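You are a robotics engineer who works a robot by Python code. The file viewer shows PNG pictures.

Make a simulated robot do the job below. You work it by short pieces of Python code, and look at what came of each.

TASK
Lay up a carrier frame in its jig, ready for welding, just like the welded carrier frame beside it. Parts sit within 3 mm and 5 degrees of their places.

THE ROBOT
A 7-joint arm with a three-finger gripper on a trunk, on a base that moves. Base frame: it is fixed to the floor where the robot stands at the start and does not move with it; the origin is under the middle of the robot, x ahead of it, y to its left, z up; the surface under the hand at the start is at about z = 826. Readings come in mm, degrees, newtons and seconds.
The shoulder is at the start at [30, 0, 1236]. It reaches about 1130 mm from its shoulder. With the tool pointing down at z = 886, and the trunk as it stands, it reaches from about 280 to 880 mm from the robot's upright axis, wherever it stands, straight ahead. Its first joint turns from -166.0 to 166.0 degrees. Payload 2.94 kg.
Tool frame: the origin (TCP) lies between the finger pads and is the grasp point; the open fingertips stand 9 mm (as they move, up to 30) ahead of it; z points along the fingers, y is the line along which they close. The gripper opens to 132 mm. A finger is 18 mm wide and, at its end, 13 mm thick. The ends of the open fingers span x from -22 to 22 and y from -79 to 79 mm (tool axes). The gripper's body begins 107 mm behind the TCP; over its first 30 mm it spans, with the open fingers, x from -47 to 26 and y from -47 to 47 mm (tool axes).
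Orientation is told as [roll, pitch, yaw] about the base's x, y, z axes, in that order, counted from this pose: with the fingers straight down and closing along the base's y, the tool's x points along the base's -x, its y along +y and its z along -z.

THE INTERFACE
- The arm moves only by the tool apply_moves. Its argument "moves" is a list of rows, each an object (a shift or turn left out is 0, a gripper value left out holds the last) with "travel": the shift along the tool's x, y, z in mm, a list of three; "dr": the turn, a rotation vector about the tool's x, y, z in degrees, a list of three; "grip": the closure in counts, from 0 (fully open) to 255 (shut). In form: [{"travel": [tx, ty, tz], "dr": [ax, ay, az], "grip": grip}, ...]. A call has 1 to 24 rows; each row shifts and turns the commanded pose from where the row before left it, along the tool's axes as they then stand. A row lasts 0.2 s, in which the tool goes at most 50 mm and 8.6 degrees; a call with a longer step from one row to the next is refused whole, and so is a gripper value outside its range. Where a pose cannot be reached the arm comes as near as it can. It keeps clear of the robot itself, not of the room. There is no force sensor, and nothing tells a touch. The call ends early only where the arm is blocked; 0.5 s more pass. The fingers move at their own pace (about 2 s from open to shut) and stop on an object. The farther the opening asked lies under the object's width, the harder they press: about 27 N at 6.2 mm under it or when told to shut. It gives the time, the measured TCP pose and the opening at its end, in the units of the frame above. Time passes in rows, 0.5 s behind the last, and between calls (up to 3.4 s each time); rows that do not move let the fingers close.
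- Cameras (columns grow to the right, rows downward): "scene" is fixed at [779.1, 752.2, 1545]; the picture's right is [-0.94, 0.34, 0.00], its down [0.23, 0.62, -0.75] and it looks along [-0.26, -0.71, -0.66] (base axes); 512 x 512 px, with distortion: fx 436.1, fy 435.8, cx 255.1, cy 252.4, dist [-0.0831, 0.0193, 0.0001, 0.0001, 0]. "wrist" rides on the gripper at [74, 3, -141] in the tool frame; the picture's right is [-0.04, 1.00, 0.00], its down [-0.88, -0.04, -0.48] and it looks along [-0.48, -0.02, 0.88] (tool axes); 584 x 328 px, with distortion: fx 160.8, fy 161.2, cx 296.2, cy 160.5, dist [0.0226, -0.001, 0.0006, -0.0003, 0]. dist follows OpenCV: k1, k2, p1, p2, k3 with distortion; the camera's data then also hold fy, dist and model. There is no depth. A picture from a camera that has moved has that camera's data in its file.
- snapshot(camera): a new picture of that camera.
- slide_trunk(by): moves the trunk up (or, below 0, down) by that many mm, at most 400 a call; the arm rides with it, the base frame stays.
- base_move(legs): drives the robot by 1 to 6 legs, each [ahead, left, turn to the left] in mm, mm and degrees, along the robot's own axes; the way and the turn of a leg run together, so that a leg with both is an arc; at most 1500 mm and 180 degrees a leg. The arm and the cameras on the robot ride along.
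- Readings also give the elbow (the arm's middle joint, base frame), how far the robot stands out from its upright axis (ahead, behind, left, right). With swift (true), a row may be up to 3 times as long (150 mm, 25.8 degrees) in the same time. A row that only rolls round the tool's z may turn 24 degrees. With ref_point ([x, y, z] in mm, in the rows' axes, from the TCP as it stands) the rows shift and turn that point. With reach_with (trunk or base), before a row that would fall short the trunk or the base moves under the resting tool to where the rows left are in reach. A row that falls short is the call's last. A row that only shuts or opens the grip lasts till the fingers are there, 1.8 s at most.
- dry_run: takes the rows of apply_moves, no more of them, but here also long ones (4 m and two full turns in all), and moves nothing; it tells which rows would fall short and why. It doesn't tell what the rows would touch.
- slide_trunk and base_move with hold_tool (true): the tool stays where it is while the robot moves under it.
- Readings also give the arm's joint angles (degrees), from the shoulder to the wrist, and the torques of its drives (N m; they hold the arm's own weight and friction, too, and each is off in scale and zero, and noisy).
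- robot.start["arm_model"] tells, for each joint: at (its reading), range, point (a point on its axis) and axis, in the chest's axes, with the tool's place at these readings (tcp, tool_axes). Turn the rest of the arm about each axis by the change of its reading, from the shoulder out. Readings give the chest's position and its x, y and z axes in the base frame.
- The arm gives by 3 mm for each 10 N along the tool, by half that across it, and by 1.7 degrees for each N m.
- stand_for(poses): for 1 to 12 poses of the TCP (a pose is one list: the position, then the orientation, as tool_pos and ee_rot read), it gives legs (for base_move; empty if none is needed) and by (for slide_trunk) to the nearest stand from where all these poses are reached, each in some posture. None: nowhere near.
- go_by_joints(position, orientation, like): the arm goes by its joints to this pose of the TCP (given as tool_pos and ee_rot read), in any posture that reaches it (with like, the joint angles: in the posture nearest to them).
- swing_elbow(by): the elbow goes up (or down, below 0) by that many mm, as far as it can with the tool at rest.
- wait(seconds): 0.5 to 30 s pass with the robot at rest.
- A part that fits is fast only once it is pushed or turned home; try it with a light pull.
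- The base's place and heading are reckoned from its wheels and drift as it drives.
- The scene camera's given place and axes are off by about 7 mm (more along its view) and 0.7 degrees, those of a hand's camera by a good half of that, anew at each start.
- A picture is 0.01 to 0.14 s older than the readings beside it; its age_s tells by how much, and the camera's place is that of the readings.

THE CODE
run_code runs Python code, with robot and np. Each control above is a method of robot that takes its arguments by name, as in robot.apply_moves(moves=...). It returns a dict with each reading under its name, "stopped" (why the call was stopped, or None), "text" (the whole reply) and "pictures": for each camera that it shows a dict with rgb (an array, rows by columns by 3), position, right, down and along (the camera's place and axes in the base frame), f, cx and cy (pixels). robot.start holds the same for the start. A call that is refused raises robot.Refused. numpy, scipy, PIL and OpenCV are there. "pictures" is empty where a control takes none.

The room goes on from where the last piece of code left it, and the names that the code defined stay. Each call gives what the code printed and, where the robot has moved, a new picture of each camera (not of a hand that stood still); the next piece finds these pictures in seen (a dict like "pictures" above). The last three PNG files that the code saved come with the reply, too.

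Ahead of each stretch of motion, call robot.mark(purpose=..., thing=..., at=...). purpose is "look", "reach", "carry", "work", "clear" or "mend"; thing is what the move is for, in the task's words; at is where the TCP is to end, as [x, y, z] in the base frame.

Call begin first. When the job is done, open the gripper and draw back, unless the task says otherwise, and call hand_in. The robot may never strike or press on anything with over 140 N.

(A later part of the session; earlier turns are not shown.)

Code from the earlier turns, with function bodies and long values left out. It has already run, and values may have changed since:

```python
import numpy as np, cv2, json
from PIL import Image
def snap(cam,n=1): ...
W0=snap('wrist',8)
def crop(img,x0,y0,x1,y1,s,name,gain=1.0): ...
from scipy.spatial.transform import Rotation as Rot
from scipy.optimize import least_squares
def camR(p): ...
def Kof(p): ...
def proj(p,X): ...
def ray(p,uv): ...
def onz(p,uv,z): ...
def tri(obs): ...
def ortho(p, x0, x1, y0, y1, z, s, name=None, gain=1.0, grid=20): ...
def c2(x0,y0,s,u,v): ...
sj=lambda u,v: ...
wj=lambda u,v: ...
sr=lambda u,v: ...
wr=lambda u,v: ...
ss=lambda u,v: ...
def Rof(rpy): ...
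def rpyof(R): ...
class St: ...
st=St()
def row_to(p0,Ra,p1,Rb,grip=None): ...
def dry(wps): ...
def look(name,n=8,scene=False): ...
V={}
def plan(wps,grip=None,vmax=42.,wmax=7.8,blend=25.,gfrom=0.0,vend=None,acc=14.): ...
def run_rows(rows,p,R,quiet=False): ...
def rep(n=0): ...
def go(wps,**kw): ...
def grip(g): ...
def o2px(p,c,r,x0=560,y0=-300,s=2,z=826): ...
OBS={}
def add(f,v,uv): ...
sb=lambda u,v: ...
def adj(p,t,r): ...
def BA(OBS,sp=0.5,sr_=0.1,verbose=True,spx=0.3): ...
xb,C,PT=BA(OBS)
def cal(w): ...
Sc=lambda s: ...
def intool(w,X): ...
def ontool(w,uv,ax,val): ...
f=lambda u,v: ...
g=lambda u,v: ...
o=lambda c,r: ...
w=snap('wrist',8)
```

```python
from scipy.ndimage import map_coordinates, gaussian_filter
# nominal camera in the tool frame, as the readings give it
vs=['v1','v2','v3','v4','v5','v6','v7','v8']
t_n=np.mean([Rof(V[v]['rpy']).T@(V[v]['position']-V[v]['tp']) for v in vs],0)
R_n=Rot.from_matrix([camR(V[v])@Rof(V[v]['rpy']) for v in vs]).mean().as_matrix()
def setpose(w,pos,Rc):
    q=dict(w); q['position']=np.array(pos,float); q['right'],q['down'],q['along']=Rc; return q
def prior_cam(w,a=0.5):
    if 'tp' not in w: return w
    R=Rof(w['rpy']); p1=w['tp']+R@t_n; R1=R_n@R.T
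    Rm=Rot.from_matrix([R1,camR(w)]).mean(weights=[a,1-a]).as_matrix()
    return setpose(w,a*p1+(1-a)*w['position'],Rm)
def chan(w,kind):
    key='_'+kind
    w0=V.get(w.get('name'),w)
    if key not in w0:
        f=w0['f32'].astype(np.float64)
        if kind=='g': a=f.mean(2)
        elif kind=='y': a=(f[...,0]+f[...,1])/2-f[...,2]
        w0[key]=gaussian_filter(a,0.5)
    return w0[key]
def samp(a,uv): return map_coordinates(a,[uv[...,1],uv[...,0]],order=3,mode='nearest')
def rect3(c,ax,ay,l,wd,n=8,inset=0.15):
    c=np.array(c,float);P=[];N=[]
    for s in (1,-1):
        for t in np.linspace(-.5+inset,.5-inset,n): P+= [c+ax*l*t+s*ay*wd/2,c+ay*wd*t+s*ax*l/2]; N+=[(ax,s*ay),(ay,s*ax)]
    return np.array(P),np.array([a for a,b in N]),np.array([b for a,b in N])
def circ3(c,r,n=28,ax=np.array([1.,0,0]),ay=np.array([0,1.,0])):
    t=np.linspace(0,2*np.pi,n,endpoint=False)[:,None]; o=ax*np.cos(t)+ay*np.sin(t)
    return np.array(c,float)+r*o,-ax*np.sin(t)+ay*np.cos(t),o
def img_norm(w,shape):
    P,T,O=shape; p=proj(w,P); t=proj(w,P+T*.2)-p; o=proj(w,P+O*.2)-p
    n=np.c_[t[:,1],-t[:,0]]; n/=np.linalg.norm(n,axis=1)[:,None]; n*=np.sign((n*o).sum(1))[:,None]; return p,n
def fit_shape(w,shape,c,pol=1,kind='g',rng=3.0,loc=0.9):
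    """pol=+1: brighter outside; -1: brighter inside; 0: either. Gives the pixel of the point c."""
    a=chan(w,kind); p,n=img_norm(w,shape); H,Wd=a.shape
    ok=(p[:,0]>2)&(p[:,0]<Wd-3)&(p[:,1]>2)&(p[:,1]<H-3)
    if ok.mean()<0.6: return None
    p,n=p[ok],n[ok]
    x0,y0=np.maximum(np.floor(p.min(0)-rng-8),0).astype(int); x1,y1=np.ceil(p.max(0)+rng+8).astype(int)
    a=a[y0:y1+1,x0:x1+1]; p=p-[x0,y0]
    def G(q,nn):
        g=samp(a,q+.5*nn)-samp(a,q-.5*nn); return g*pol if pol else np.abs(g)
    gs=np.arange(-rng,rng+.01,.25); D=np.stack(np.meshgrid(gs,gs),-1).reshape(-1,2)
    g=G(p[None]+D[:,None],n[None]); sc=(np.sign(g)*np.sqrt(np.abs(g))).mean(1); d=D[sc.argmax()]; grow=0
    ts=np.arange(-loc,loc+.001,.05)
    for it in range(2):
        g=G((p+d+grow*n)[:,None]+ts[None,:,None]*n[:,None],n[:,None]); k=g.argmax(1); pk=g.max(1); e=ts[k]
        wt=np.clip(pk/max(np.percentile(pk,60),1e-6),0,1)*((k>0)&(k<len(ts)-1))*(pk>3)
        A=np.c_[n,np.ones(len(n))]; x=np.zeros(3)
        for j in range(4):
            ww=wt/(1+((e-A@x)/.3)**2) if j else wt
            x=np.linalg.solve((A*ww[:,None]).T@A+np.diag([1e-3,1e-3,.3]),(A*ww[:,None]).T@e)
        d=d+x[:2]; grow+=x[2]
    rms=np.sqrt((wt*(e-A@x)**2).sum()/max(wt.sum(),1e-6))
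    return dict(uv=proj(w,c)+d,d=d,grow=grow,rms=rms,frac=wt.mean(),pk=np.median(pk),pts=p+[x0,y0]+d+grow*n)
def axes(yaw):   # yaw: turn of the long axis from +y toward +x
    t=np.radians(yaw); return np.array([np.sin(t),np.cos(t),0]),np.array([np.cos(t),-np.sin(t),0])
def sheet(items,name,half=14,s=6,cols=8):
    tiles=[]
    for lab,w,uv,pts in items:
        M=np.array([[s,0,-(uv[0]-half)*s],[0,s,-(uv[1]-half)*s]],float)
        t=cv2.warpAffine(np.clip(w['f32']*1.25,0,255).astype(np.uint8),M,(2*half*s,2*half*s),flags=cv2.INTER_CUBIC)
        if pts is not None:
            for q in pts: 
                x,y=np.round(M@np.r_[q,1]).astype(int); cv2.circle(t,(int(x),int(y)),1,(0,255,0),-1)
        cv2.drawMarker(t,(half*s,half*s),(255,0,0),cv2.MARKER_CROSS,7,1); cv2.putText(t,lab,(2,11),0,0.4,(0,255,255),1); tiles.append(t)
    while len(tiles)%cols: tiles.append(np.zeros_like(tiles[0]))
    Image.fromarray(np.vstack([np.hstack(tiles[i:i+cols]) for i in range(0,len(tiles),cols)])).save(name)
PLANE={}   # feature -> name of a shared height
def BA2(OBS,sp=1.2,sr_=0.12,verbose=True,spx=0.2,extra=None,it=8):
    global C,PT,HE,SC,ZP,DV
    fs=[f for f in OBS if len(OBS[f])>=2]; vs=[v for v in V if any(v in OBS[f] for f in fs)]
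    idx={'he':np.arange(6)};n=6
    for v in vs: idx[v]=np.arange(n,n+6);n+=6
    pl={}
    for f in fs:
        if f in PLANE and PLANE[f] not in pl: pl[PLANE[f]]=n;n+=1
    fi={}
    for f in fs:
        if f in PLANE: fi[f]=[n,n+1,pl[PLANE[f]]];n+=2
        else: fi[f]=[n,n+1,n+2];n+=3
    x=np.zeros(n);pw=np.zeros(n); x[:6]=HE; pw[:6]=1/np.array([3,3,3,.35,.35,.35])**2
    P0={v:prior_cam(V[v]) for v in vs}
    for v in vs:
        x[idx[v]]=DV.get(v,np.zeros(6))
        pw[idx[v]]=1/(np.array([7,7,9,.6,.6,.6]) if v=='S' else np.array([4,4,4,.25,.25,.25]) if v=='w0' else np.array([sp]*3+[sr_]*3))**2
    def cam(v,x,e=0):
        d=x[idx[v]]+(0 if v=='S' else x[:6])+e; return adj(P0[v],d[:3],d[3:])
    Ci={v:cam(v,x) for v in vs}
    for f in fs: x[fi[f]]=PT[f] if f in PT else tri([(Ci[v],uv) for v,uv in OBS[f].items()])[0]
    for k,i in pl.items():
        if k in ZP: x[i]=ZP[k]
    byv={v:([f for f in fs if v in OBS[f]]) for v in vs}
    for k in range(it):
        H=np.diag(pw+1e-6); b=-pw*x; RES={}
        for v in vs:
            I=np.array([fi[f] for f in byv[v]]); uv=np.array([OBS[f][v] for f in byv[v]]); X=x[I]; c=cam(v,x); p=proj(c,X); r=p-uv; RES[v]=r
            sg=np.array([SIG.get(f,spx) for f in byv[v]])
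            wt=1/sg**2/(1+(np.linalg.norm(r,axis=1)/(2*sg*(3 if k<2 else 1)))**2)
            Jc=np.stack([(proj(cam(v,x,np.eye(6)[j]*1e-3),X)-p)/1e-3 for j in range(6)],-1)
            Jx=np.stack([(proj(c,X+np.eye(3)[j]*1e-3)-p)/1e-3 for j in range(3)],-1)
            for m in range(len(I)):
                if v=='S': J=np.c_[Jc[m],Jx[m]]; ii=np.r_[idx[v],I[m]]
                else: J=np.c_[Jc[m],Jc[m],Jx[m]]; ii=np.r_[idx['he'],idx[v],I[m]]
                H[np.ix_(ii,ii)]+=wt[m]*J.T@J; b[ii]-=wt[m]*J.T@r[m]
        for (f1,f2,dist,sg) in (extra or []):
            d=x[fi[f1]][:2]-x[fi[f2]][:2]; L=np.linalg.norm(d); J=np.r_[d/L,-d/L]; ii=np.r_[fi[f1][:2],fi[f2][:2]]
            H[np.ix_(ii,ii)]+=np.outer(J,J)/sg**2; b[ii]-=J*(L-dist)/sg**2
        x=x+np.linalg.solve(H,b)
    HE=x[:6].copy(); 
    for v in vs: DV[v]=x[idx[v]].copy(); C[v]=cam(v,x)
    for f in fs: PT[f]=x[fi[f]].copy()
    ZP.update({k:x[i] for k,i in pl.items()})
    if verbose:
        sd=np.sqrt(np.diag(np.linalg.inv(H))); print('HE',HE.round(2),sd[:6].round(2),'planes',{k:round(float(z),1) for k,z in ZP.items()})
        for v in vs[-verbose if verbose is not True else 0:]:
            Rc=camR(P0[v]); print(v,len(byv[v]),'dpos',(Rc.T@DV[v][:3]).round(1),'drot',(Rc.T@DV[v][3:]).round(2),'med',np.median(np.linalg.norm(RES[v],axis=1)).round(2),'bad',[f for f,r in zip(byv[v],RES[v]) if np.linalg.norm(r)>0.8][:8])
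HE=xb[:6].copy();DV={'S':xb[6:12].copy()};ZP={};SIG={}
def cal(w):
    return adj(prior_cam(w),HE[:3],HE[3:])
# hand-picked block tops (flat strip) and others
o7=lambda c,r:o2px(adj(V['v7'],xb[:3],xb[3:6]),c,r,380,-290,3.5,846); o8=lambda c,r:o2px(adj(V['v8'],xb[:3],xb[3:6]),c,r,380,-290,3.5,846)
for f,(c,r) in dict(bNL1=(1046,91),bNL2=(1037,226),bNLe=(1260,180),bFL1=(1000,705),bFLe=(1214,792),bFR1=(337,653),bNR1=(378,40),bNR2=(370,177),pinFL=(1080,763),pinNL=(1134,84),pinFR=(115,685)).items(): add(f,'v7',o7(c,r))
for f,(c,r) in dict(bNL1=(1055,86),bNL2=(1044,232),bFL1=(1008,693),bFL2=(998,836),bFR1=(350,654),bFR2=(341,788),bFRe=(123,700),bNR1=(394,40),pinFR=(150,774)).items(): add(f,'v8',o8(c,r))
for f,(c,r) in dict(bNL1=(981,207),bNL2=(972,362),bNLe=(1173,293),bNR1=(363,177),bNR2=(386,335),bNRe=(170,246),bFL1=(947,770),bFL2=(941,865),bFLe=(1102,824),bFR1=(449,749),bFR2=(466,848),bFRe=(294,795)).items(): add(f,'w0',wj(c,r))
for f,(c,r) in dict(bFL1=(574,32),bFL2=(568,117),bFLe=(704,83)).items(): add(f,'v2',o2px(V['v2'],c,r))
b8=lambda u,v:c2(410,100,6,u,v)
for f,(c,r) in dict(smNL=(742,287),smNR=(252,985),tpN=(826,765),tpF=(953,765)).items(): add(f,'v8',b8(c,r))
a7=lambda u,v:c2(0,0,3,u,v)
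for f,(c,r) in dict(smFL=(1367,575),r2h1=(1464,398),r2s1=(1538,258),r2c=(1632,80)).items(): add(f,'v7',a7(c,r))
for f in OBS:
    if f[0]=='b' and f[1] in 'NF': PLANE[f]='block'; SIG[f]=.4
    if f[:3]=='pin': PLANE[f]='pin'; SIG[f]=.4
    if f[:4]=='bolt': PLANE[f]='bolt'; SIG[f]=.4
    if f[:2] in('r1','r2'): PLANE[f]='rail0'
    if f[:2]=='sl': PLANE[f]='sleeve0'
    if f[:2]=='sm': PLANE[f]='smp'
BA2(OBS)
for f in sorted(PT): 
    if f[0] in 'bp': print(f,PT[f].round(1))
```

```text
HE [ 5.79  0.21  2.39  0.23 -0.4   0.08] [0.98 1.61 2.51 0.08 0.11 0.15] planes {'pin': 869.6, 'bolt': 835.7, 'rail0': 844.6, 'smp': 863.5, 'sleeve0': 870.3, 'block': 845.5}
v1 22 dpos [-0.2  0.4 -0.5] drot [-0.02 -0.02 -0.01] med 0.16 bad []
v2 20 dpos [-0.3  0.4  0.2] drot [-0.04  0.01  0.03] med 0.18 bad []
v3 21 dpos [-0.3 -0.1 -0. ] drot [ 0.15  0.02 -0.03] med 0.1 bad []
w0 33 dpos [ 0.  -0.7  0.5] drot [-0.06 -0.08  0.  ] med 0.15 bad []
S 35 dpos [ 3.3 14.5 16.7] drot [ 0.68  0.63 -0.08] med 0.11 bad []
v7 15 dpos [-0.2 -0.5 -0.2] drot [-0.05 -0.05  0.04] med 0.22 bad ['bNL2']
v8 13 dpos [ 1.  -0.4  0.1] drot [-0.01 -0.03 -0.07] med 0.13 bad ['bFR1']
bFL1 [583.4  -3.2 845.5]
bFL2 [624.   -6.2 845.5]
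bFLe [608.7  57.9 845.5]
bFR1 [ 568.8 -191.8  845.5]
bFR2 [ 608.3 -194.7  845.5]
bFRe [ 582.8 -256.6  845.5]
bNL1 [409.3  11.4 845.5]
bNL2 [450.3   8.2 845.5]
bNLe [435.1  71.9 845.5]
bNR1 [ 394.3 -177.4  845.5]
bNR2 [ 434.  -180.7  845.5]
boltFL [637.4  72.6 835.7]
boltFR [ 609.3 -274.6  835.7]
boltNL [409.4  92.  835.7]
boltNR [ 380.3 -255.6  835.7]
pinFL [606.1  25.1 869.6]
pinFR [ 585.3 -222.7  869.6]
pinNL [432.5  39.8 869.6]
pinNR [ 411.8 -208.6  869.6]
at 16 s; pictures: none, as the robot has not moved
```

```python
def rail_shapes(c,yaw,ax=None,ay=None):
    if ax is None: ax,ay=axes(yaw)
    c=np.array(c,float)
    return {'h1':(circ3(c-125*ax,9.1,ax=ax,ay=ay),c-125*ax),'s1':(rect3(c-60*ax,ax,ay,6.2,13.4),c-60*ax),'c':(rect3(c,ax,ay,21.2,6.2),c),'s2':(rect3(c+60*ax,ax,ay,6.2,13.4),c+60*ax),'h2':(circ3(c+125*ax,9.1,ax=ax,ay=ay),c+125*ax)}
def fit_rail(w,c,yaw,keys,items=None,rng=3,lab=''):
    out={}
    for k,(sh,cc) in rail_shapes(c,yaw).items():
        if k not in keys: continue
        r=fit_shape(w,sh,cc,pol=0 if k[0]=='h' else 1,rng=rng)
        if r is None: continue
        out[k]=r['uv']
        if items is not None: items.append((lab+k+' %.2f %.2f'%(r['rms'],r['grow']),w,r['uv'],r['pts']))
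    return out
items=[]
f8=fit_rail(C['v8'],[422,-87,905.5],4.3,['h1','s1','c','s2'],items,lab='8')
C['v6']=cal(V['v6']);C['v5']=cal(V['v5']);C['v4']=cal(V['v4'])
f6=fit_rail(C['v6'],[848.7,90.5,844.6],9.6,['h1','s1','c','s2'],items,lab='6')
f5=fit_rail(C['v5'],[848.7,90.5,844.6],9.6,['h1','s1','c','s2'],items,lab='5')
f4=fit_rail(C['v4'],[848.7,90.5,844.6],9.6,['s1','c','s2','h2'],items,lab='4')
sheet(items,'a.png')
S_={'h1':-125,'s1':-60,'c':0,'s2':60,'h2':125}
def held_line(w,fe):
    def res(x): 
        ax=np.array([np.sin(np.radians(x[3])),np.cos(np.radians(x[3])),np.radians(x[4])])
        return np.r_[np.concatenate([proj(w,x[:3]+ax*S_[k])-uv for k,uv in fe.items()])/.15,x[4]/1.]
    s=least_squares(res,np.r_[w['tp']-[0,0,14],-90-w['rpy'][2],0]); return s.x,s.fun.round(1)
for v,fe in (('v8',f8),('v6',f6),('v5',f5),('v4',f4)):
    x,r=held_line(C[v],fe); print(v,x.round(2),r)
    Rt=camR(C[v]).T@Rot.from_rotvec(HE[3:],degrees=True).as_matrix().T@R_n
    for k,uv in fe.items(): print('   ',k,onz(C[v],uv,844.6 if v!='v8' else 905.4).round(1),uv.round(2))
print('stops near',np.mean([PT[k] for k in ('bNL1','bNL2','bNR1','bNR2')],0), (PT['pinNL']+PT['pinNR'])/2)
```

```text
v8 [ 4.2465e+02 -8.8560e+01  9.0401e+02  4.6700e+00  5.7000e-01] [ 0.1  0.7  0.  -1.5 -0.3  1.   0.2 -0.2  0.6]
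    h1 [ 414.9 -209.6  905.4] [297.7  232.65]
    s1 [ 420.  -147.   905.4] [295.44 197.81]
    c [424.9 -87.7 905.4] [292.67 153.85]
    s2 [429.6 -28.7 905.4] [288.57  92.5 ]
v6 [8.4978e+02 8.8600e+01 8.4354e+02 9.9300e+00 2.4000e-01] [-0.5  0.7  0.4 -1.6  0.6  1.1 -0.4 -0.2  0.2]
    h1 [828.8 -32.3 844.6] [297.77 232.6 ]
    s1 [839.6  30.3 844.6] [295.45 197.79]
    c [849.9  89.3 844.6] [292.68 153.79]
    s2 [860.2 147.7 844.6] [288.95  92.45]
v5 [8.4936e+02 8.9860e+01 8.4411e+02 9.8600e+00 5.0000e-01] [ 0.   0.5 -0.3 -1.   0.4  0.7 -0.2 -0.1  0.5]
    h1 [828.4 -31.2 844.6] [297.18 232.76]
    s1 [839.3  31.4 844.6] [295.22 197.72]
    c [849.4  90.2 844.6] [292.59 153.71]
    s2 [859.7 148.9 844.6] [289.09  91.95]
v4 [ 8.4935e+02  8.9320e+01  8.4380e+02  9.9000e+00 -1.5000e-01] [ 0.1 -0.1 -0.3  0.1  0.2 -0.1 -0.   0.  -0.1]
    s1 [839.2  31.  844.6] [295.25 228.91]
    c [849.6  90.  844.6] [293.14 194.71]
    s2 [859.8 148.8 844.6] [290.15 149.29]
    h2 [870.9 212.5 844.6] [285.58  78.36]
stops near [421.99132332 -84.60725471 845.53604573] [422.17064185 -84.40085839 869.60026951]
at 16 s; pictures: a.png
```

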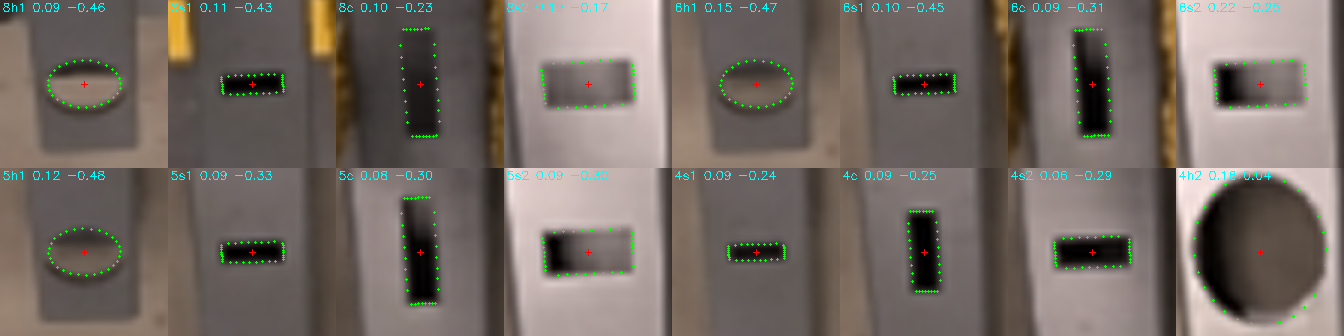

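```python
p=st.p+[-2.6,3.8,0]
go([(p+[0,0,-6],[0,0,-94.45]),(p+[0,0,-32],[0,0,-94.45])],vend=7,acc=8)
w=look('v9',scene=True); C['v9']=cal(w)
crop(w['f32'],180,0,420,270,4,'a.png',1.3)
crop(w['scene']['f32'],220,160,320,300,7,'b.png',1.5)
ortho(C['v9'],380,640,-290,100,845.5,3.5,'c.png',1.3,10)
```

```text
n 4 t 16.7 pos [420.4, -84.8, 886.4] rot [-0.2, 0.1, -94.5] open 24.8 | err [-1.4 -0.2 -2.6] [ 0.12  0.19 -0.05] | q [15.7, 6.2, 46.8, 120.7, -0.1, 6.1, 79.0] tq [0.84, -19.82, -16.83, -2.49, -0.01, -0.14, 0.03] chest [89.9, -0.5, 1239.4]
at 17 s; pictures: scene, wrist, a.png, b.png, c.png
```

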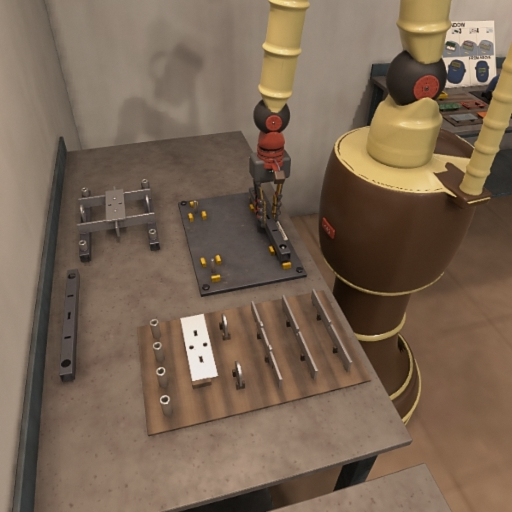

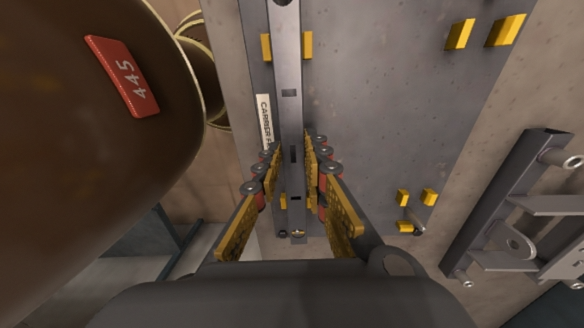

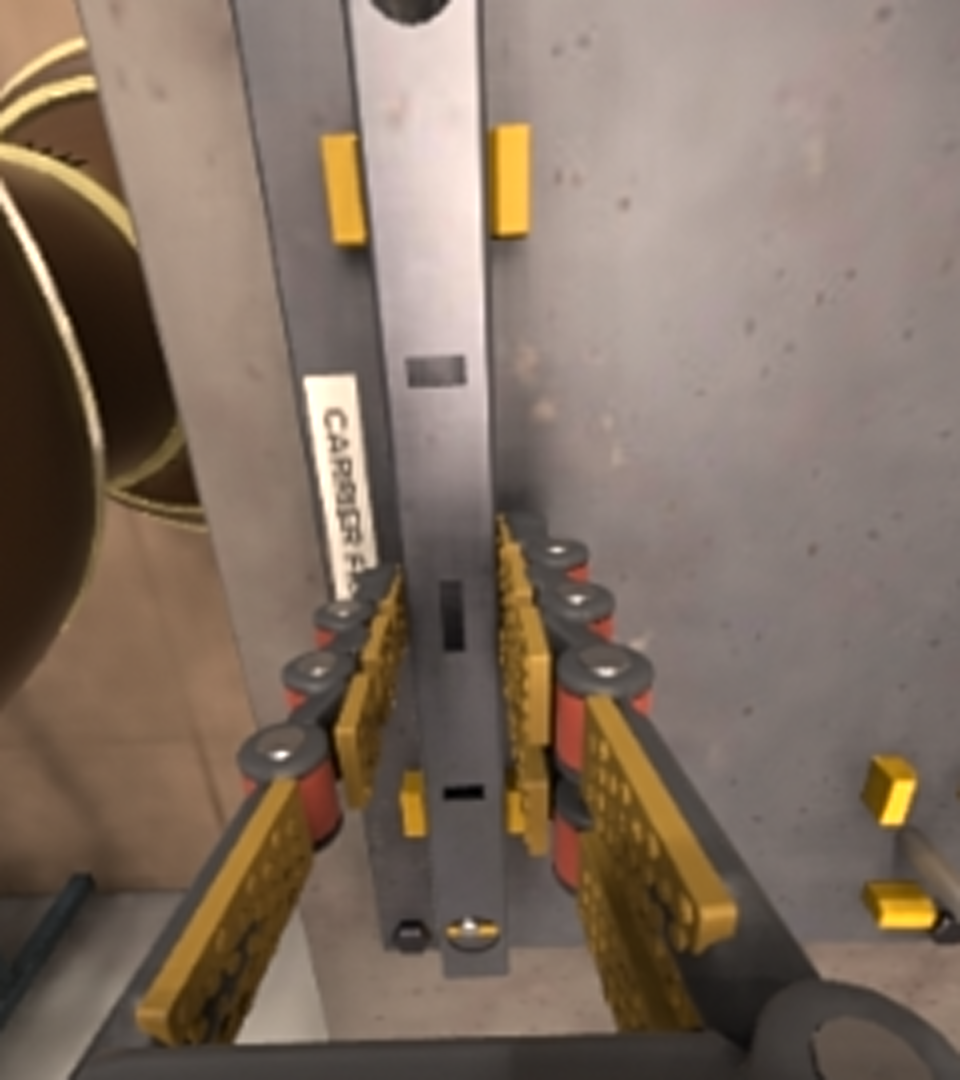

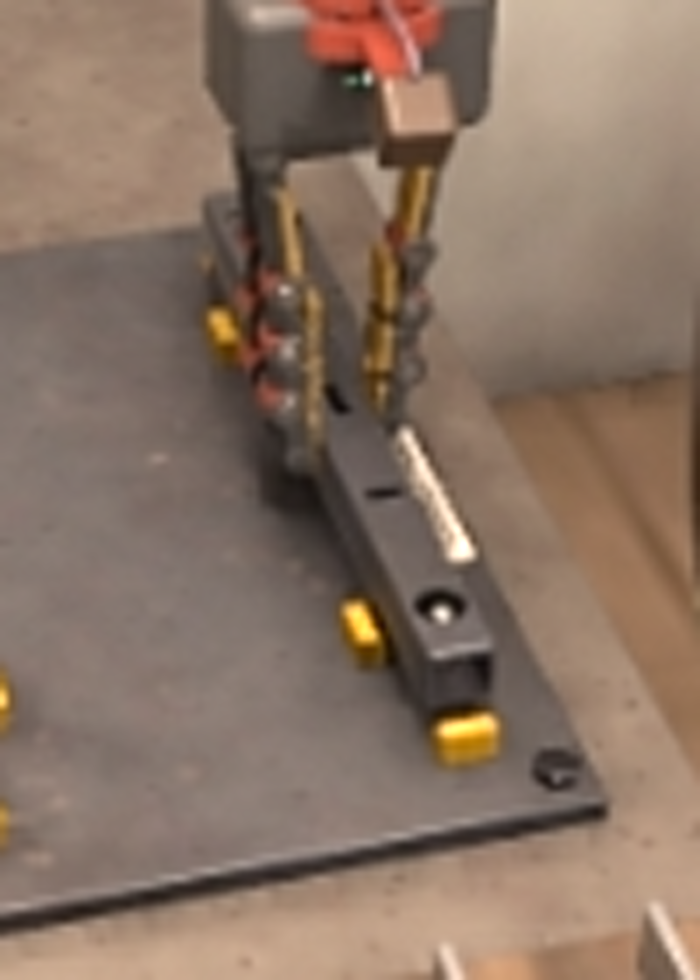

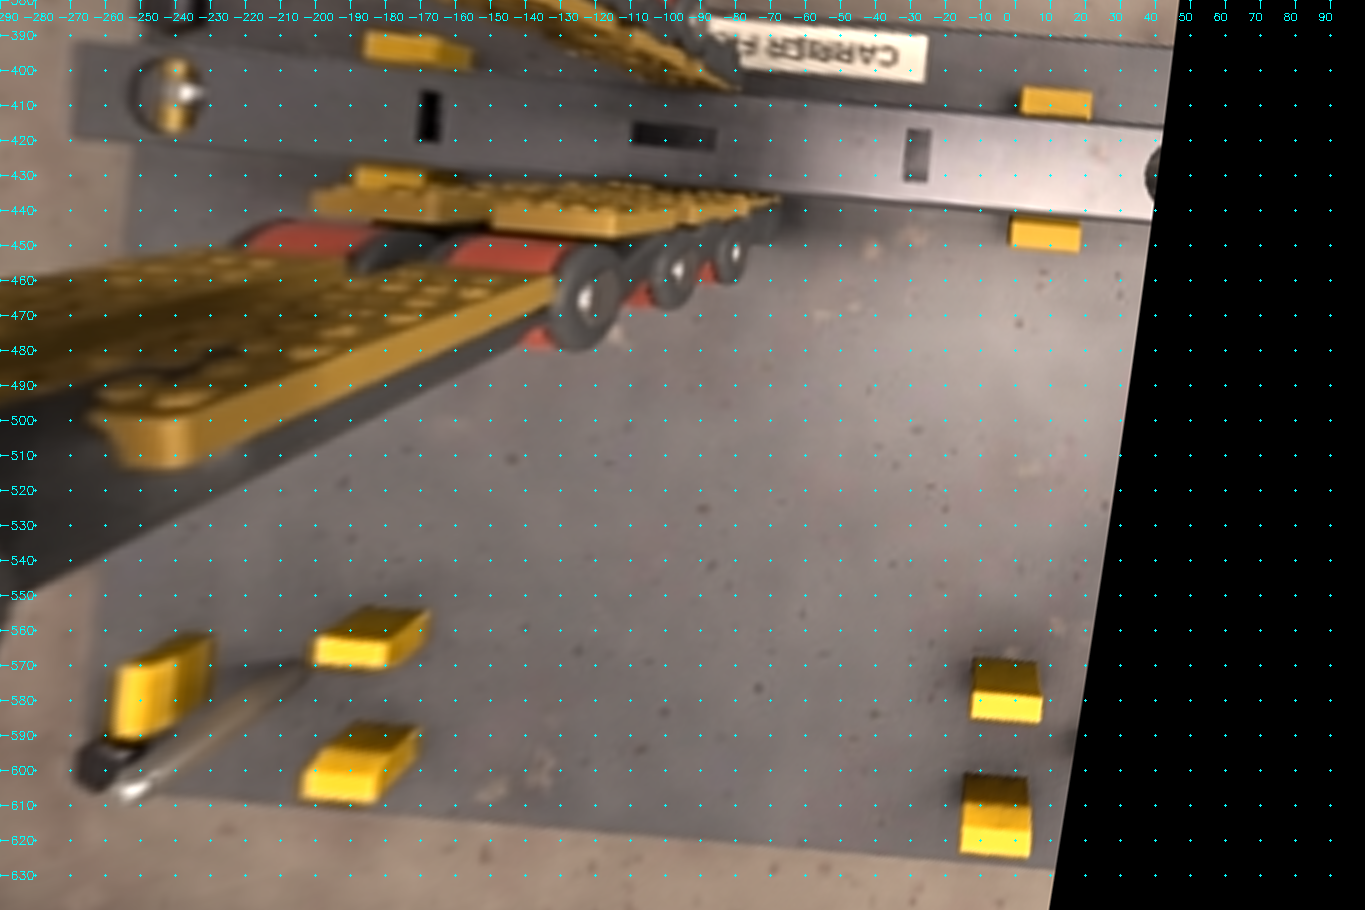

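```python
from scipy.ndimage import gaussian_laplace, maximum_filter, minimum_filter
from scipy.spatial import cKDTree
def blobs(w):
    w=V[w['name']]
    if '_bl' in w: return w['_bl']
    g=np.log(w['f32'].mean(2)+5.0).astype(np.float64); L=gaussian_laplace(g,1.15)*1.15**2
    sm=gaussian_filter(g,1.0); rngm=maximum_filter(sm,9)-minimum_filter(sm,9)
    m=(L==maximum_filter(L,5))&(L>0.016)&(rngm<0.30); m[:4]=0;m[-4:]=0;m[:,:4]=0;m[:,-4:]=0
    out=[]
    for y,x in zip(*np.nonzero(m)):
        a=L[y-1:y+2,x-1:x+2]; gx=(a[1,2]-a[1,0])/2; gy=(a[2,1]-a[0,1])/2
        Hh=np.array([[a[1,2]+a[1,0]-2*a[1,1],(a[2,2]+a[0,0]-a[0,2]-a[2,0])/4],[0,a[2,1]+a[0,1]-2*a[1,1]]]);Hh[1,0]=Hh[0,1]
        ev=np.linalg.eigvalsh(Hh)
        if ev[1]>=0 or ev[0]/ev[1]>3.5: continue
        d=-np.linalg.solve(Hh,[gx,gy])
        if np.abs(d).max()<1: out.append([x+d[0],y+d[1],L[y,x]])
    w['_bl']=np.array(out); return w['_bl']
JC=np.mean([PT[k] for k in ('pinNL','pinNR','pinFL','pinFR')],0); JA,JB=axes(4.7)
def region(X):
    a=(X-JC)@JA; b=(X-JC)@JB
    jig=(abs(a)<185)&(abs(b)<124); near_j=(abs(a)<200)&(abs(b)<140)
    board=(a>222)&(a<500)&(b<300)
    tab=~near_j&~board&(b>-135)&(b<470)&(a<600)&(a>-600)
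    return jig,tab
def plane_pts(v,z,which):
    b=blobs(V[v]); X=onz(C[v],b[:,:2],z); m=region(X)[which]&(ray(C[v],b[:,:2])[:,2]<-.45)&(np.linalg.norm(X-C[v]['position'],axis=1)<420); return b[m],X[m]
for va,vb in (('v7','v8'),('v7','v9'),('v2','v7'),('v8','v9'),('v3','v5'),('v2','v3')):
  for which,zs in ((0,np.arange(824,840,1.)),(1,np.arange(814,830,1.))):
    res=[]
    for z in zs:
        a=plane_pts(va,z,which)[1][:,:2];b=plane_pts(vb,z,which)[1][:,:2]
        if len(a)<3 or len(b)<3: continue
        D=(a[:,None]-b[None]).reshape(-1,2);D=D[np.abs(D).max(1)<4]
        if len(D)==0: continue
        cnt=np.array([len(x) for x in cKDTree(D).query_ball_point(D,0.7)]);res.append((int(cnt.max()),float(z),D[cnt.argmax()].round(1),len(a),len(b)))
    res.sort(key=lambda t:-t[0]);print(va,vb,which,res[:3])
im=cv2.resize(V['v7']['rgb'],None,fx=2.5,fy=2.5)
for x,y,s in blobs(V['v7']): cv2.circle(im,(int(x*2.5+.75),int(y*2.5+.75)),6,(0,255,0),1)
Image.fromarray(im).save('a.png')
```

```text
v7 v8 0 [(20, 828.0, array([-3.1, -1.3]), 64, 94), (20, 829.0, array([-2.1, -0.9]), 64, 94), (20, 830.0, array([-1.2, -0.5]), 64, 94)]
v7 v8 1 [(14, 816.0, array([-3.5, -1.2]), 152, 58), (14, 817.0, array([-2.6, -0.9]), 153, 58), (14, 818.0, array([-1.6, -0.5]), 153, 58)]
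v7 v9 0 [(18, 826.0, array([-3.6, -2.7]), 63, 122), (18, 827.0, array([-2.7, -2.3]), 64, 122), (18, 828.0, array([-1.8, -1.9]), 64, 122)]
v7 v9 1 [(3, 814.0, array([-3.1, -2.6]), 150, 51), (3, 815.0, array([-2. , -2.3]), 151, 51), (3, 816.0, array([-0.9, -2. ]), 152, 50)]
v2 v7 0 [(18, 833.0, array([-0.7,  0.1]), 30, 64), (17, 829.0, array([-0.4, -0.3]), 29, 64), (17, 830.0, array([-0.4, -0.2]), 29, 64)]
v2 v7 1 [(24, 815.0, array([-0.8, -0.2]), 66, 151), (23, 814.0, array([-1. , -0.3]), 66, 150), (23, 816.0, array([-0.5,  0.1]), 65, 152)]
v8 v9 0 [(73, 825.0, array([ 1.3, -0.9]), 94, 121), (73, 826.0, array([ 1.4, -0.8]), 94, 122), (73, 827.0, array([ 1.6, -0.9]), 94, 122)]
v8 v9 1 [(41, 814.0, array([ 1.5, -1.1]), 57, 51), (37, 815.0, array([ 1.5, -1.2]), 58, 51), (36, 816.0, array([ 2. , -1.3]), 58, 50)]
v3 v5 0 []
v3 v5 1 [(25, 819.0, array([-0.3,  0.2]), 96, 129), (24, 818.0, array([0. , 0.3]), 96, 129), (21, 820.0, array([-0.4, -0.1]), 96, 129)]
v2 v3 0 []
v2 v3 1 [(17, 818.0, array([1.1, 0.3]), 67, 96), (16, 817.0, array([1.6, 0.8]), 65, 95), (16, 819.0, array([ 0.4, -0.1]), 67, 96)]
at 17 s; pictures: a.png
```

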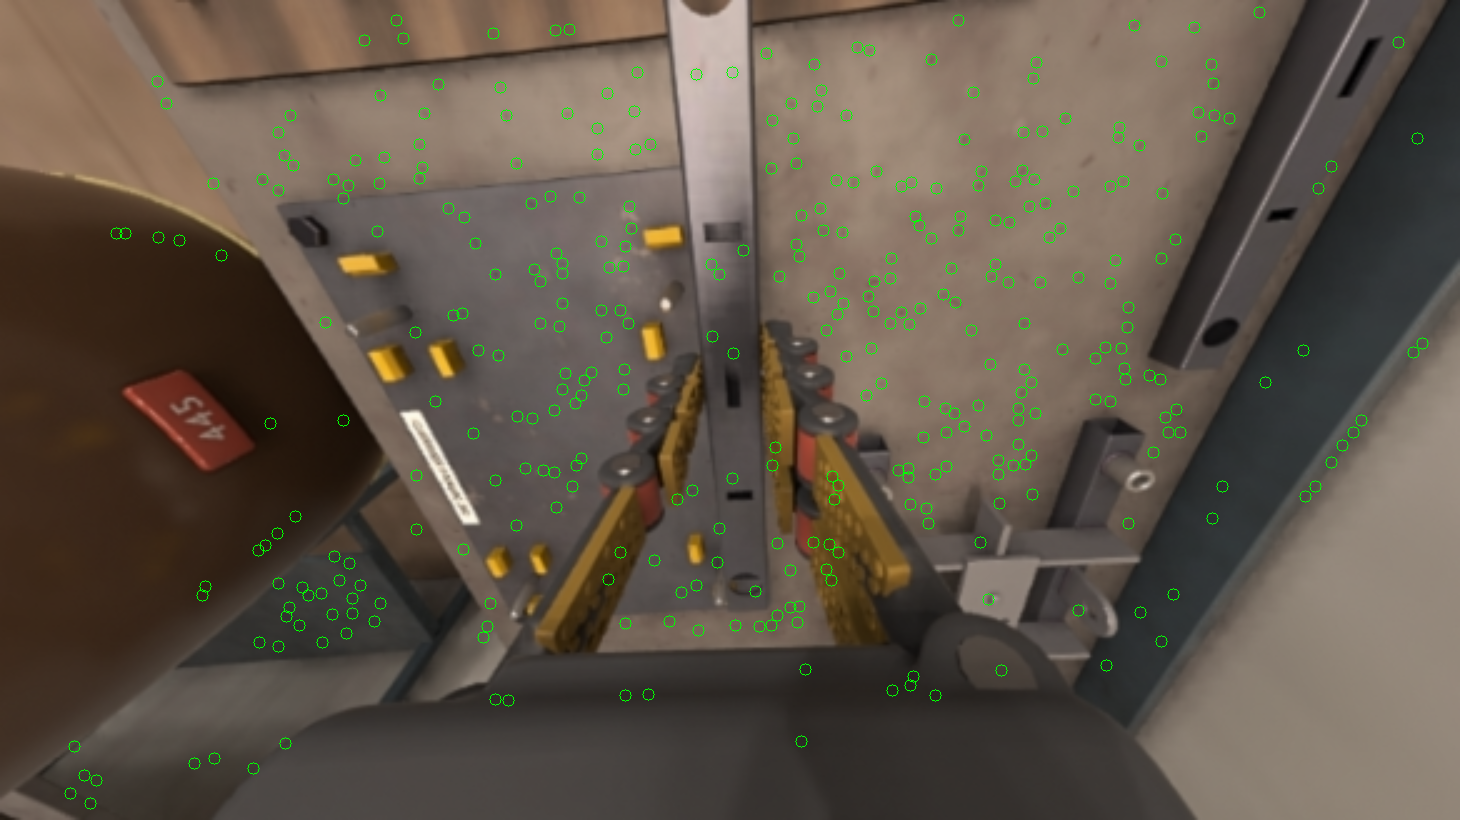

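```python
ZP['jig']=831.;ZP['tab']=819.5
def coarse(v,ref):
    """shift the camera of v so that its speckles meet the reference speckles"""
    Ds=[]
    for which,pl in ((0,'jig'),(1,'tab')):
        a=plane_pts(v,ZP[pl],which)[1][:,:2]; b=ref[pl]
        if len(a)and len(b): D=(b[None]-a[:,None]).reshape(-1,2); Ds.append(D[np.abs(D).max(1)<6])
    if not Ds: return 0,None
    D=np.vstack(Ds)
    if len(D)<4: return 0,None
    nb=cKDTree(D).query_ball_point(D,0.7); k=np.argmax([len(x) for x in nb]); d=D[nb[k]].mean(0)
    if len(nb[k])>=6:
        C[v]=setpose(C[v],C[v]['position']+np.r_[d,0],camR(C[v])); DV[v]=DV.get(v,np.zeros(6))+np.r_[camR(C[v])@np.r_[d,0],0,0,0]
    return len(nb[k]),d.round(2)
def tracks(thr=0.9):
    for f in [f for f in OBS if f[0]=='#']: OBS.pop(f);PT.pop(f,None);PLANE.pop(f,None);SIG.pop(f,None)
    n=0
    for which,pl in ((0,'jig'),(1,'tab')):
        A=[]
        for v in V:
            if v in('S','w0') or v not in C or V[v].get('skip'): continue
            b,X=plane_pts(v,ZP[pl],which)
            for bb,xx in zip(b,X):
                dist=np.linalg.norm(xx-C[v]['position']); A.append((v,bb[:2],xx,bb[2],dist))
        XX=np.array([a[2][:2] for a in A]); T=cKDTree(XX); used=np.zeros(len(A),bool)
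        cnt=np.array([len(x) for x in T.query_ball_point(XX,0.8)])
        for i in np.argsort([-(c+20*a[3]) for a,c in zip(A,cnt)]):
            if used[i]: continue
            js=[j for j in T.query_ball_point(XX[i],2.0) if not used[j]]
            X=np.r_[np.median(XX[[j for j in js if np.linalg.norm(XX[j]-XX[i])<1.0]],0),ZP[pl]]; ob={}
            for j in js:
                e=np.linalg.norm(proj(C[A[j][0]],X)-A[j][1])
                if e<thr and (A[j][0] not in ob or e<ob[A[j][0]][0]): ob[A[j][0]]=(e,j)
            if len(ob)<2: continue
            cp=np.array([C[v]['position'] for v in ob]); base=np.linalg.norm(cp-cp.mean(0),axis=1).max()
            if base<12 or (len(ob)==2 and max(A[j][3] for e,j in ob.values())<0.024): continue
            f='#%d'%n;n+=1; OBS[f]={v:A[j][1] for v,(e,j) in ob.items()};PT[f]=X;PLANE[f]=pl;SIG[f]=.25
            for e,j in ob.values(): used[j]=True
    return n
def refmap(): return {pl:np.array([PT[f][:2] for f in PT if f[0]=='#' and PLANE.get(f)==pl]).reshape(-1,2) for pl in('jig','tab')}
ref={pl:np.vstack([plane_pts(v,ZP[pl],i)[1][:,:2] for v in ('v3','v7','v8')]) for i,pl in enumerate(('jig','tab'))}
for v in ('v4','v5','v6','v9'): print(v,coarse(v,ref))
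for k,uv in f4.items(): add('r1m'+k,'v4',uv); PLANE['r1m'+k]='rail0'
for k,uv in f5.items(): add('r1m'+k,'v5',uv); PLANE['r1m'+k]='rail0'
for i in range(3):
    print(tracks()); BA2(OBS,verbose=(i==2),it=4)
```

```text
v4 (66, array([-0.57, -0.01]))
v5 (69, array([-0.37, -0.17]))
v6 (49, array([-0.83,  0.62]))
v9 (89, array([ 2.04, -1.09]))
218
219
219
HE [ 5.67  0.16  2.38  0.27 -0.41  0.16] [0.88 1.55 2.5  0.05 0.07 0.11] planes {'pin': 869.1, 'bolt': 835.1, 'rail0': 844.0, 'smp': 862.9, 'sleeve0': 869.8, 'block': 844.8, 'jig': 830.9, 'tab': 818.6}
v1 22 dpos [-0.3  0.4 -0.5] drot [-0.03 -0.03  0.  ] med 0.15 bad []
v2 84 dpos [-0.3  0.2 -0.3] drot [-0.03 -0.01  0.03] med 0.18 bad []
v3 74 dpos [-0.1 -0.3 -0.1] drot [ 0.15  0.   -0.04] med 0.14 bad []
w0 33 dpos [-0.3 -0.5  0.9] drot [-0.08 -0.07  0.02] med 0.18 bad []
S 35 dpos [ 4.6 15.3 17.1] drot [ 0.68  0.66 -0.16] med 0.11 bad []
v4 72 dpos [-0.1  0.3 -0. ] drot [-0.02 -0.02  0.03] med 0.13 bad []
v5 72 dpos [-0.  -0.4  0. ] drot [ 0.05 -0.04 -0.03] med 0.1 bad []
v6 67 dpos [-0.2  0.7  0.1] drot [ 0.08 -0.01 -0.03] med 0.11 bad []
v7 128 dpos [-0.  -0.5 -0.2] drot [-0.01  0.03  0.06] med 0.13 bad ['bNL2']
v8 121 dpos [ 0.3 -0.2 -0.1] drot [-0.06 -0.   -0.04] med 0.08 bad []
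v9 97 dpos [ 0.6 -0.4  0.6] drot [-0.09 -0.   -0.03] med 0.07 bad []
at 17 s; pictures: none, as the robot has not moved
```

```python
def toolpose(c):
    """tool pose from an adjusted camera"""
    Rc0=Rot.from_rotvec(HE[3:],degrees=True).as_matrix()@camR(c); R=Rc0.T@R_n; return c['position']-Rc0.T@HE[:3]-R@t_n,R
items=[]
f9=fit_rail(C['v9'],[422,-84.5,871],4.7,['h1','s1','c','s2'],items,lab='9')
for v,fe in (('v9',f9),('v8',f8),('v6',f6),('v5',f5),('v4',f4)):
    x,r=held_line(C[v],fe); tp,R=toolpose(C[v]); print(v,x.round(2),'tool',tp.round(1),rpyof(R).round(2),'in tool',((x[:3]-tp)@R).round(2))
# block tops, whole yellow outline where seen from above
JA,JB=axes(4.7)
for v in ('v8','v9'):
  for f,s in (('bNL1',1),('bNL2',-1)):
    c=PT[f]+JB*s*1.8-[0,0,.7]; r=fit_shape(C[v],rect3(c,JA,JB,20,8.4),c,pol=-1,kind='y'); items.append((v+f+' %.2f'%r['grow'],C[v],r['uv'],r['pts'])); print(v,f,onz(C[v],r['uv'],c[2]).round(2))
sheet(items,'a.png',half=20,s=5,cols=4)
print({k:PT[k].round(1) for k in PT if k[:3] in('pin','bNL','bNR','bFL','bFR')})
print('stops near',np.mean([PT[k] for k in ('bNL1','bNL2','bNR1','bNR2')],0), (PT['pinNL']+PT['pinNR'])/2)
print('stops far',np.mean([PT[k] for k in ('bFL1','bFL2','bFR1','bFR2')],0), (PT['pinFL']+PT['pinFR'])/2,(PT['bFLe']+PT['bFRe'])/2)
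# open finger tips in the first picture
crop(W0['f32'],195,120,395,200,7,'b.png',1.6)
```

```text
v9 [421.68 -86.24 870.6    4.65  -0.93] tool [421.2 -85.2 887.4] [-2.200e-01 -8.000e-02 -9.454e+01] in tool [-0.95  0.58 16.81]
v8 [ 4.2376e+02 -8.8370e+01  9.0383e+02  4.7200e+00  5.5000e-01] tool [423.2 -87.6 919.3] [ -0.14  -0.1  -94.55] in tool [-0.65  0.66 15.51]
v6 [8.4946e+02 8.9650e+01 8.4351e+02 1.0030e+01 3.5000e-01] tool [848.8  90.5 859.1] [ -0.16  -0.3  -99.77] in tool [-0.63  0.82 15.55]
v5 [8.4929e+02 8.9810e+01 8.4398e+02 9.9700e+00 5.9000e-01] tool [848.6  90.1 859. ] [ 1.000e-02 -6.000e-02 -9.943e+01] in tool [-0.21  0.73 15.07]
v4 [ 8.4918e+02  8.9740e+01  8.4370e+02  9.9400e+00 -1.2000e-01] tool [860.1 143.4 858.1] [-4.000e-02 -1.300e-01 -9.941e+01] in tool [-54.67  -2.04  14.58]
v8 bNL1 [408.9   11.67 844.09]
v8 bNL2 [447.69   8.37 844.09]
v9 bNL1 [409.67  11.66 844.09]
v9 bNL2 [447.76   8.4  844.09]
{'pinNR': array([ 410.9, -208.8,  869.1]), 'pinNL': array([431.8,  40.2, 869.1]), 'pinFR': array([ 584.7, -223. ,  869.1]), 'pinFL': array([605.9,  25.2, 869.1]), 'bNL1': array([408.3,  11.7, 844.8]), 'bNL2': array([449.6,   8.4, 844.8]), 'bNLe': array([434.2,  72.4, 844.8]), 'bFL1': array([583. ,  -3.1, 844.8]), 'bFLe': array([608.4,  58.2, 844.8]), 'bFR1': array([ 568.3, -192.1,  844.8]), 'bNR1': array([ 393.3, -177.6,  844.8]), 'bNR2': array([ 433.1, -180.8,  844.8]), 'bFL2': array([623.7,  -6.2, 844.8]), 'bFR2': array([ 607.8, -195.2,  844.8]), 'bFRe': array([ 582.2, -257.2,  844.8])}
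stops near [421.0621396  -84.57944348 844.79190736] [421.33586877 -84.33327378 869.07644734]
stops far [595.67990924 -99.14081212 844.79190736] [595.27610741 -98.8623906  869.07644734] [595.30144964 -99.51501705 844.79190736]
at 17 s; pictures: a.png, b.png
```

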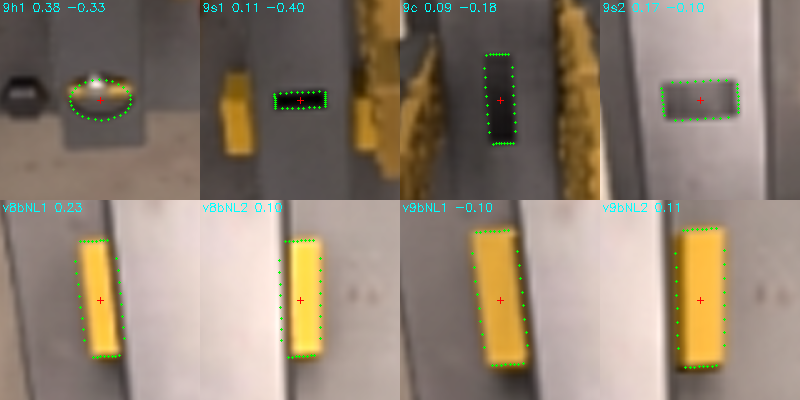

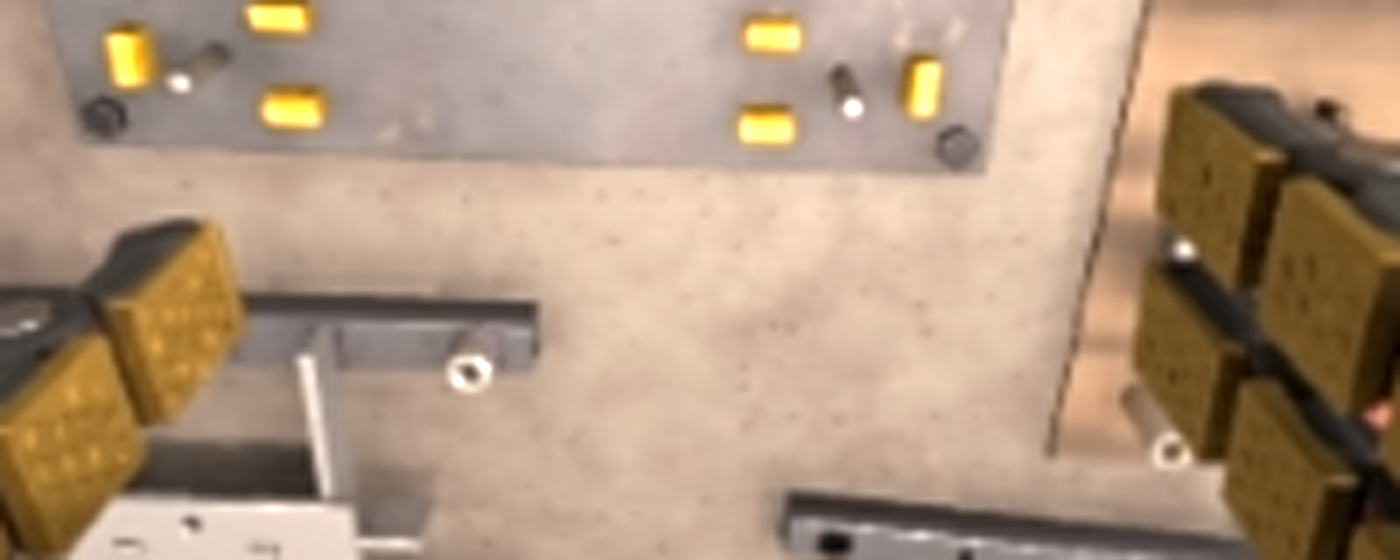

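```python
p=st.p+[-0.5,1.2,0]
go([(p+[0,0,-3],st.R),(p+[0,0,-16.5],st.R)],vend=4,acc=6)
def locate(name,n=12,scene=False,ba=True,verbose=1):
    w=look(name,n,scene); C[name]=cal(w); k=coarse(name,refmap())
    if ba:
        tracks();BA2(OBS,verbose=False,it=2,sp=.6,sr_=.08);tracks();BA2(OBS,verbose=verbose,it=3,sp=.6,sr_=.08)
    tp,R=toolpose(C[name]); print(name,k,'tool',tp.round(2),rpyof(R).round(2),'vs cmd',(tp-st.p).round(2)); return C[name]
w=locate('v10',scene=True)
items=[]
fe=fit_rail(w,[421.2,-84.6,856.2],4.7,['s1','c','s2'],items); print({k:onz(w,uv,856.2).round(2) for k,uv in fe.items()},held_line(w,fe), {k:(uv-f9[k]).round(2) for k,uv in fe.items()})
crop(w['f32'],180,0,420,270,4,'a.png',1.3)
crop(V['v10']['scene']['f32'],220,160,320,300,7,'b.png',1.5)
```

```text
n 3 t 17.6 pos [421.8, -84.5, 872.1] rot [-0.1, -0.4, -94.7] open 24.8 | err [ 0.5 -1.1 -0.4] [-0.39  0.13 -0.25] | q [15.2, 8.0, 48.3, 119.2, -4.2, 4.3, 83.7] tq [0.58, -18.43, -15.97, -2.8, 0.09, -0.21, -0.16] chest [89.7, -0.2, 1239.4]
HE [ 5.89  0.31  2.34  0.27 -0.44  0.19] [0.55 1.42 2.48 0.04 0.05 0.06] planes {'pin': 869.1, 'bolt': 835.2, 'rail0': 844.2, 'smp': 863.0, 'sleeve0': 870.0, 'block': 844.9, 'jig': 831.0, 'tab': 818.8}
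v10 107 dpos [-0.5  0.3  0.2] drot [-0.    0.07 -0.01] med 0.07 bad []
v10 (79, array([-0.67,  0.1 ])) tool [420.56 -83.63 872.25] [ -0.13  -0.34 -94.63] vs cmd [-0.74 -0.23 -0.25]
{'s1': array([ 416.21, -144.45,  856.2 ]), 'c': array([421.32, -84.69, 856.2 ]), 's2': array([426.09, -24.97, 856.2 ])} (array([ 4.21189111e+02, -8.47955577e+01,  8.55972123e+02,  4.70268237e+00,
       -6.33988100e-02]), array([ 0.4, -0. , -0.7,  0.1,  0.3, -0. , -0.1])) {'s1': array([ 0.  , -0.29]), 'c': array([0.03, 0.07]), 's2': array([-0.16,  0.16])}
at 18 s; pictures: scene, wrist, a.png, b.png
```

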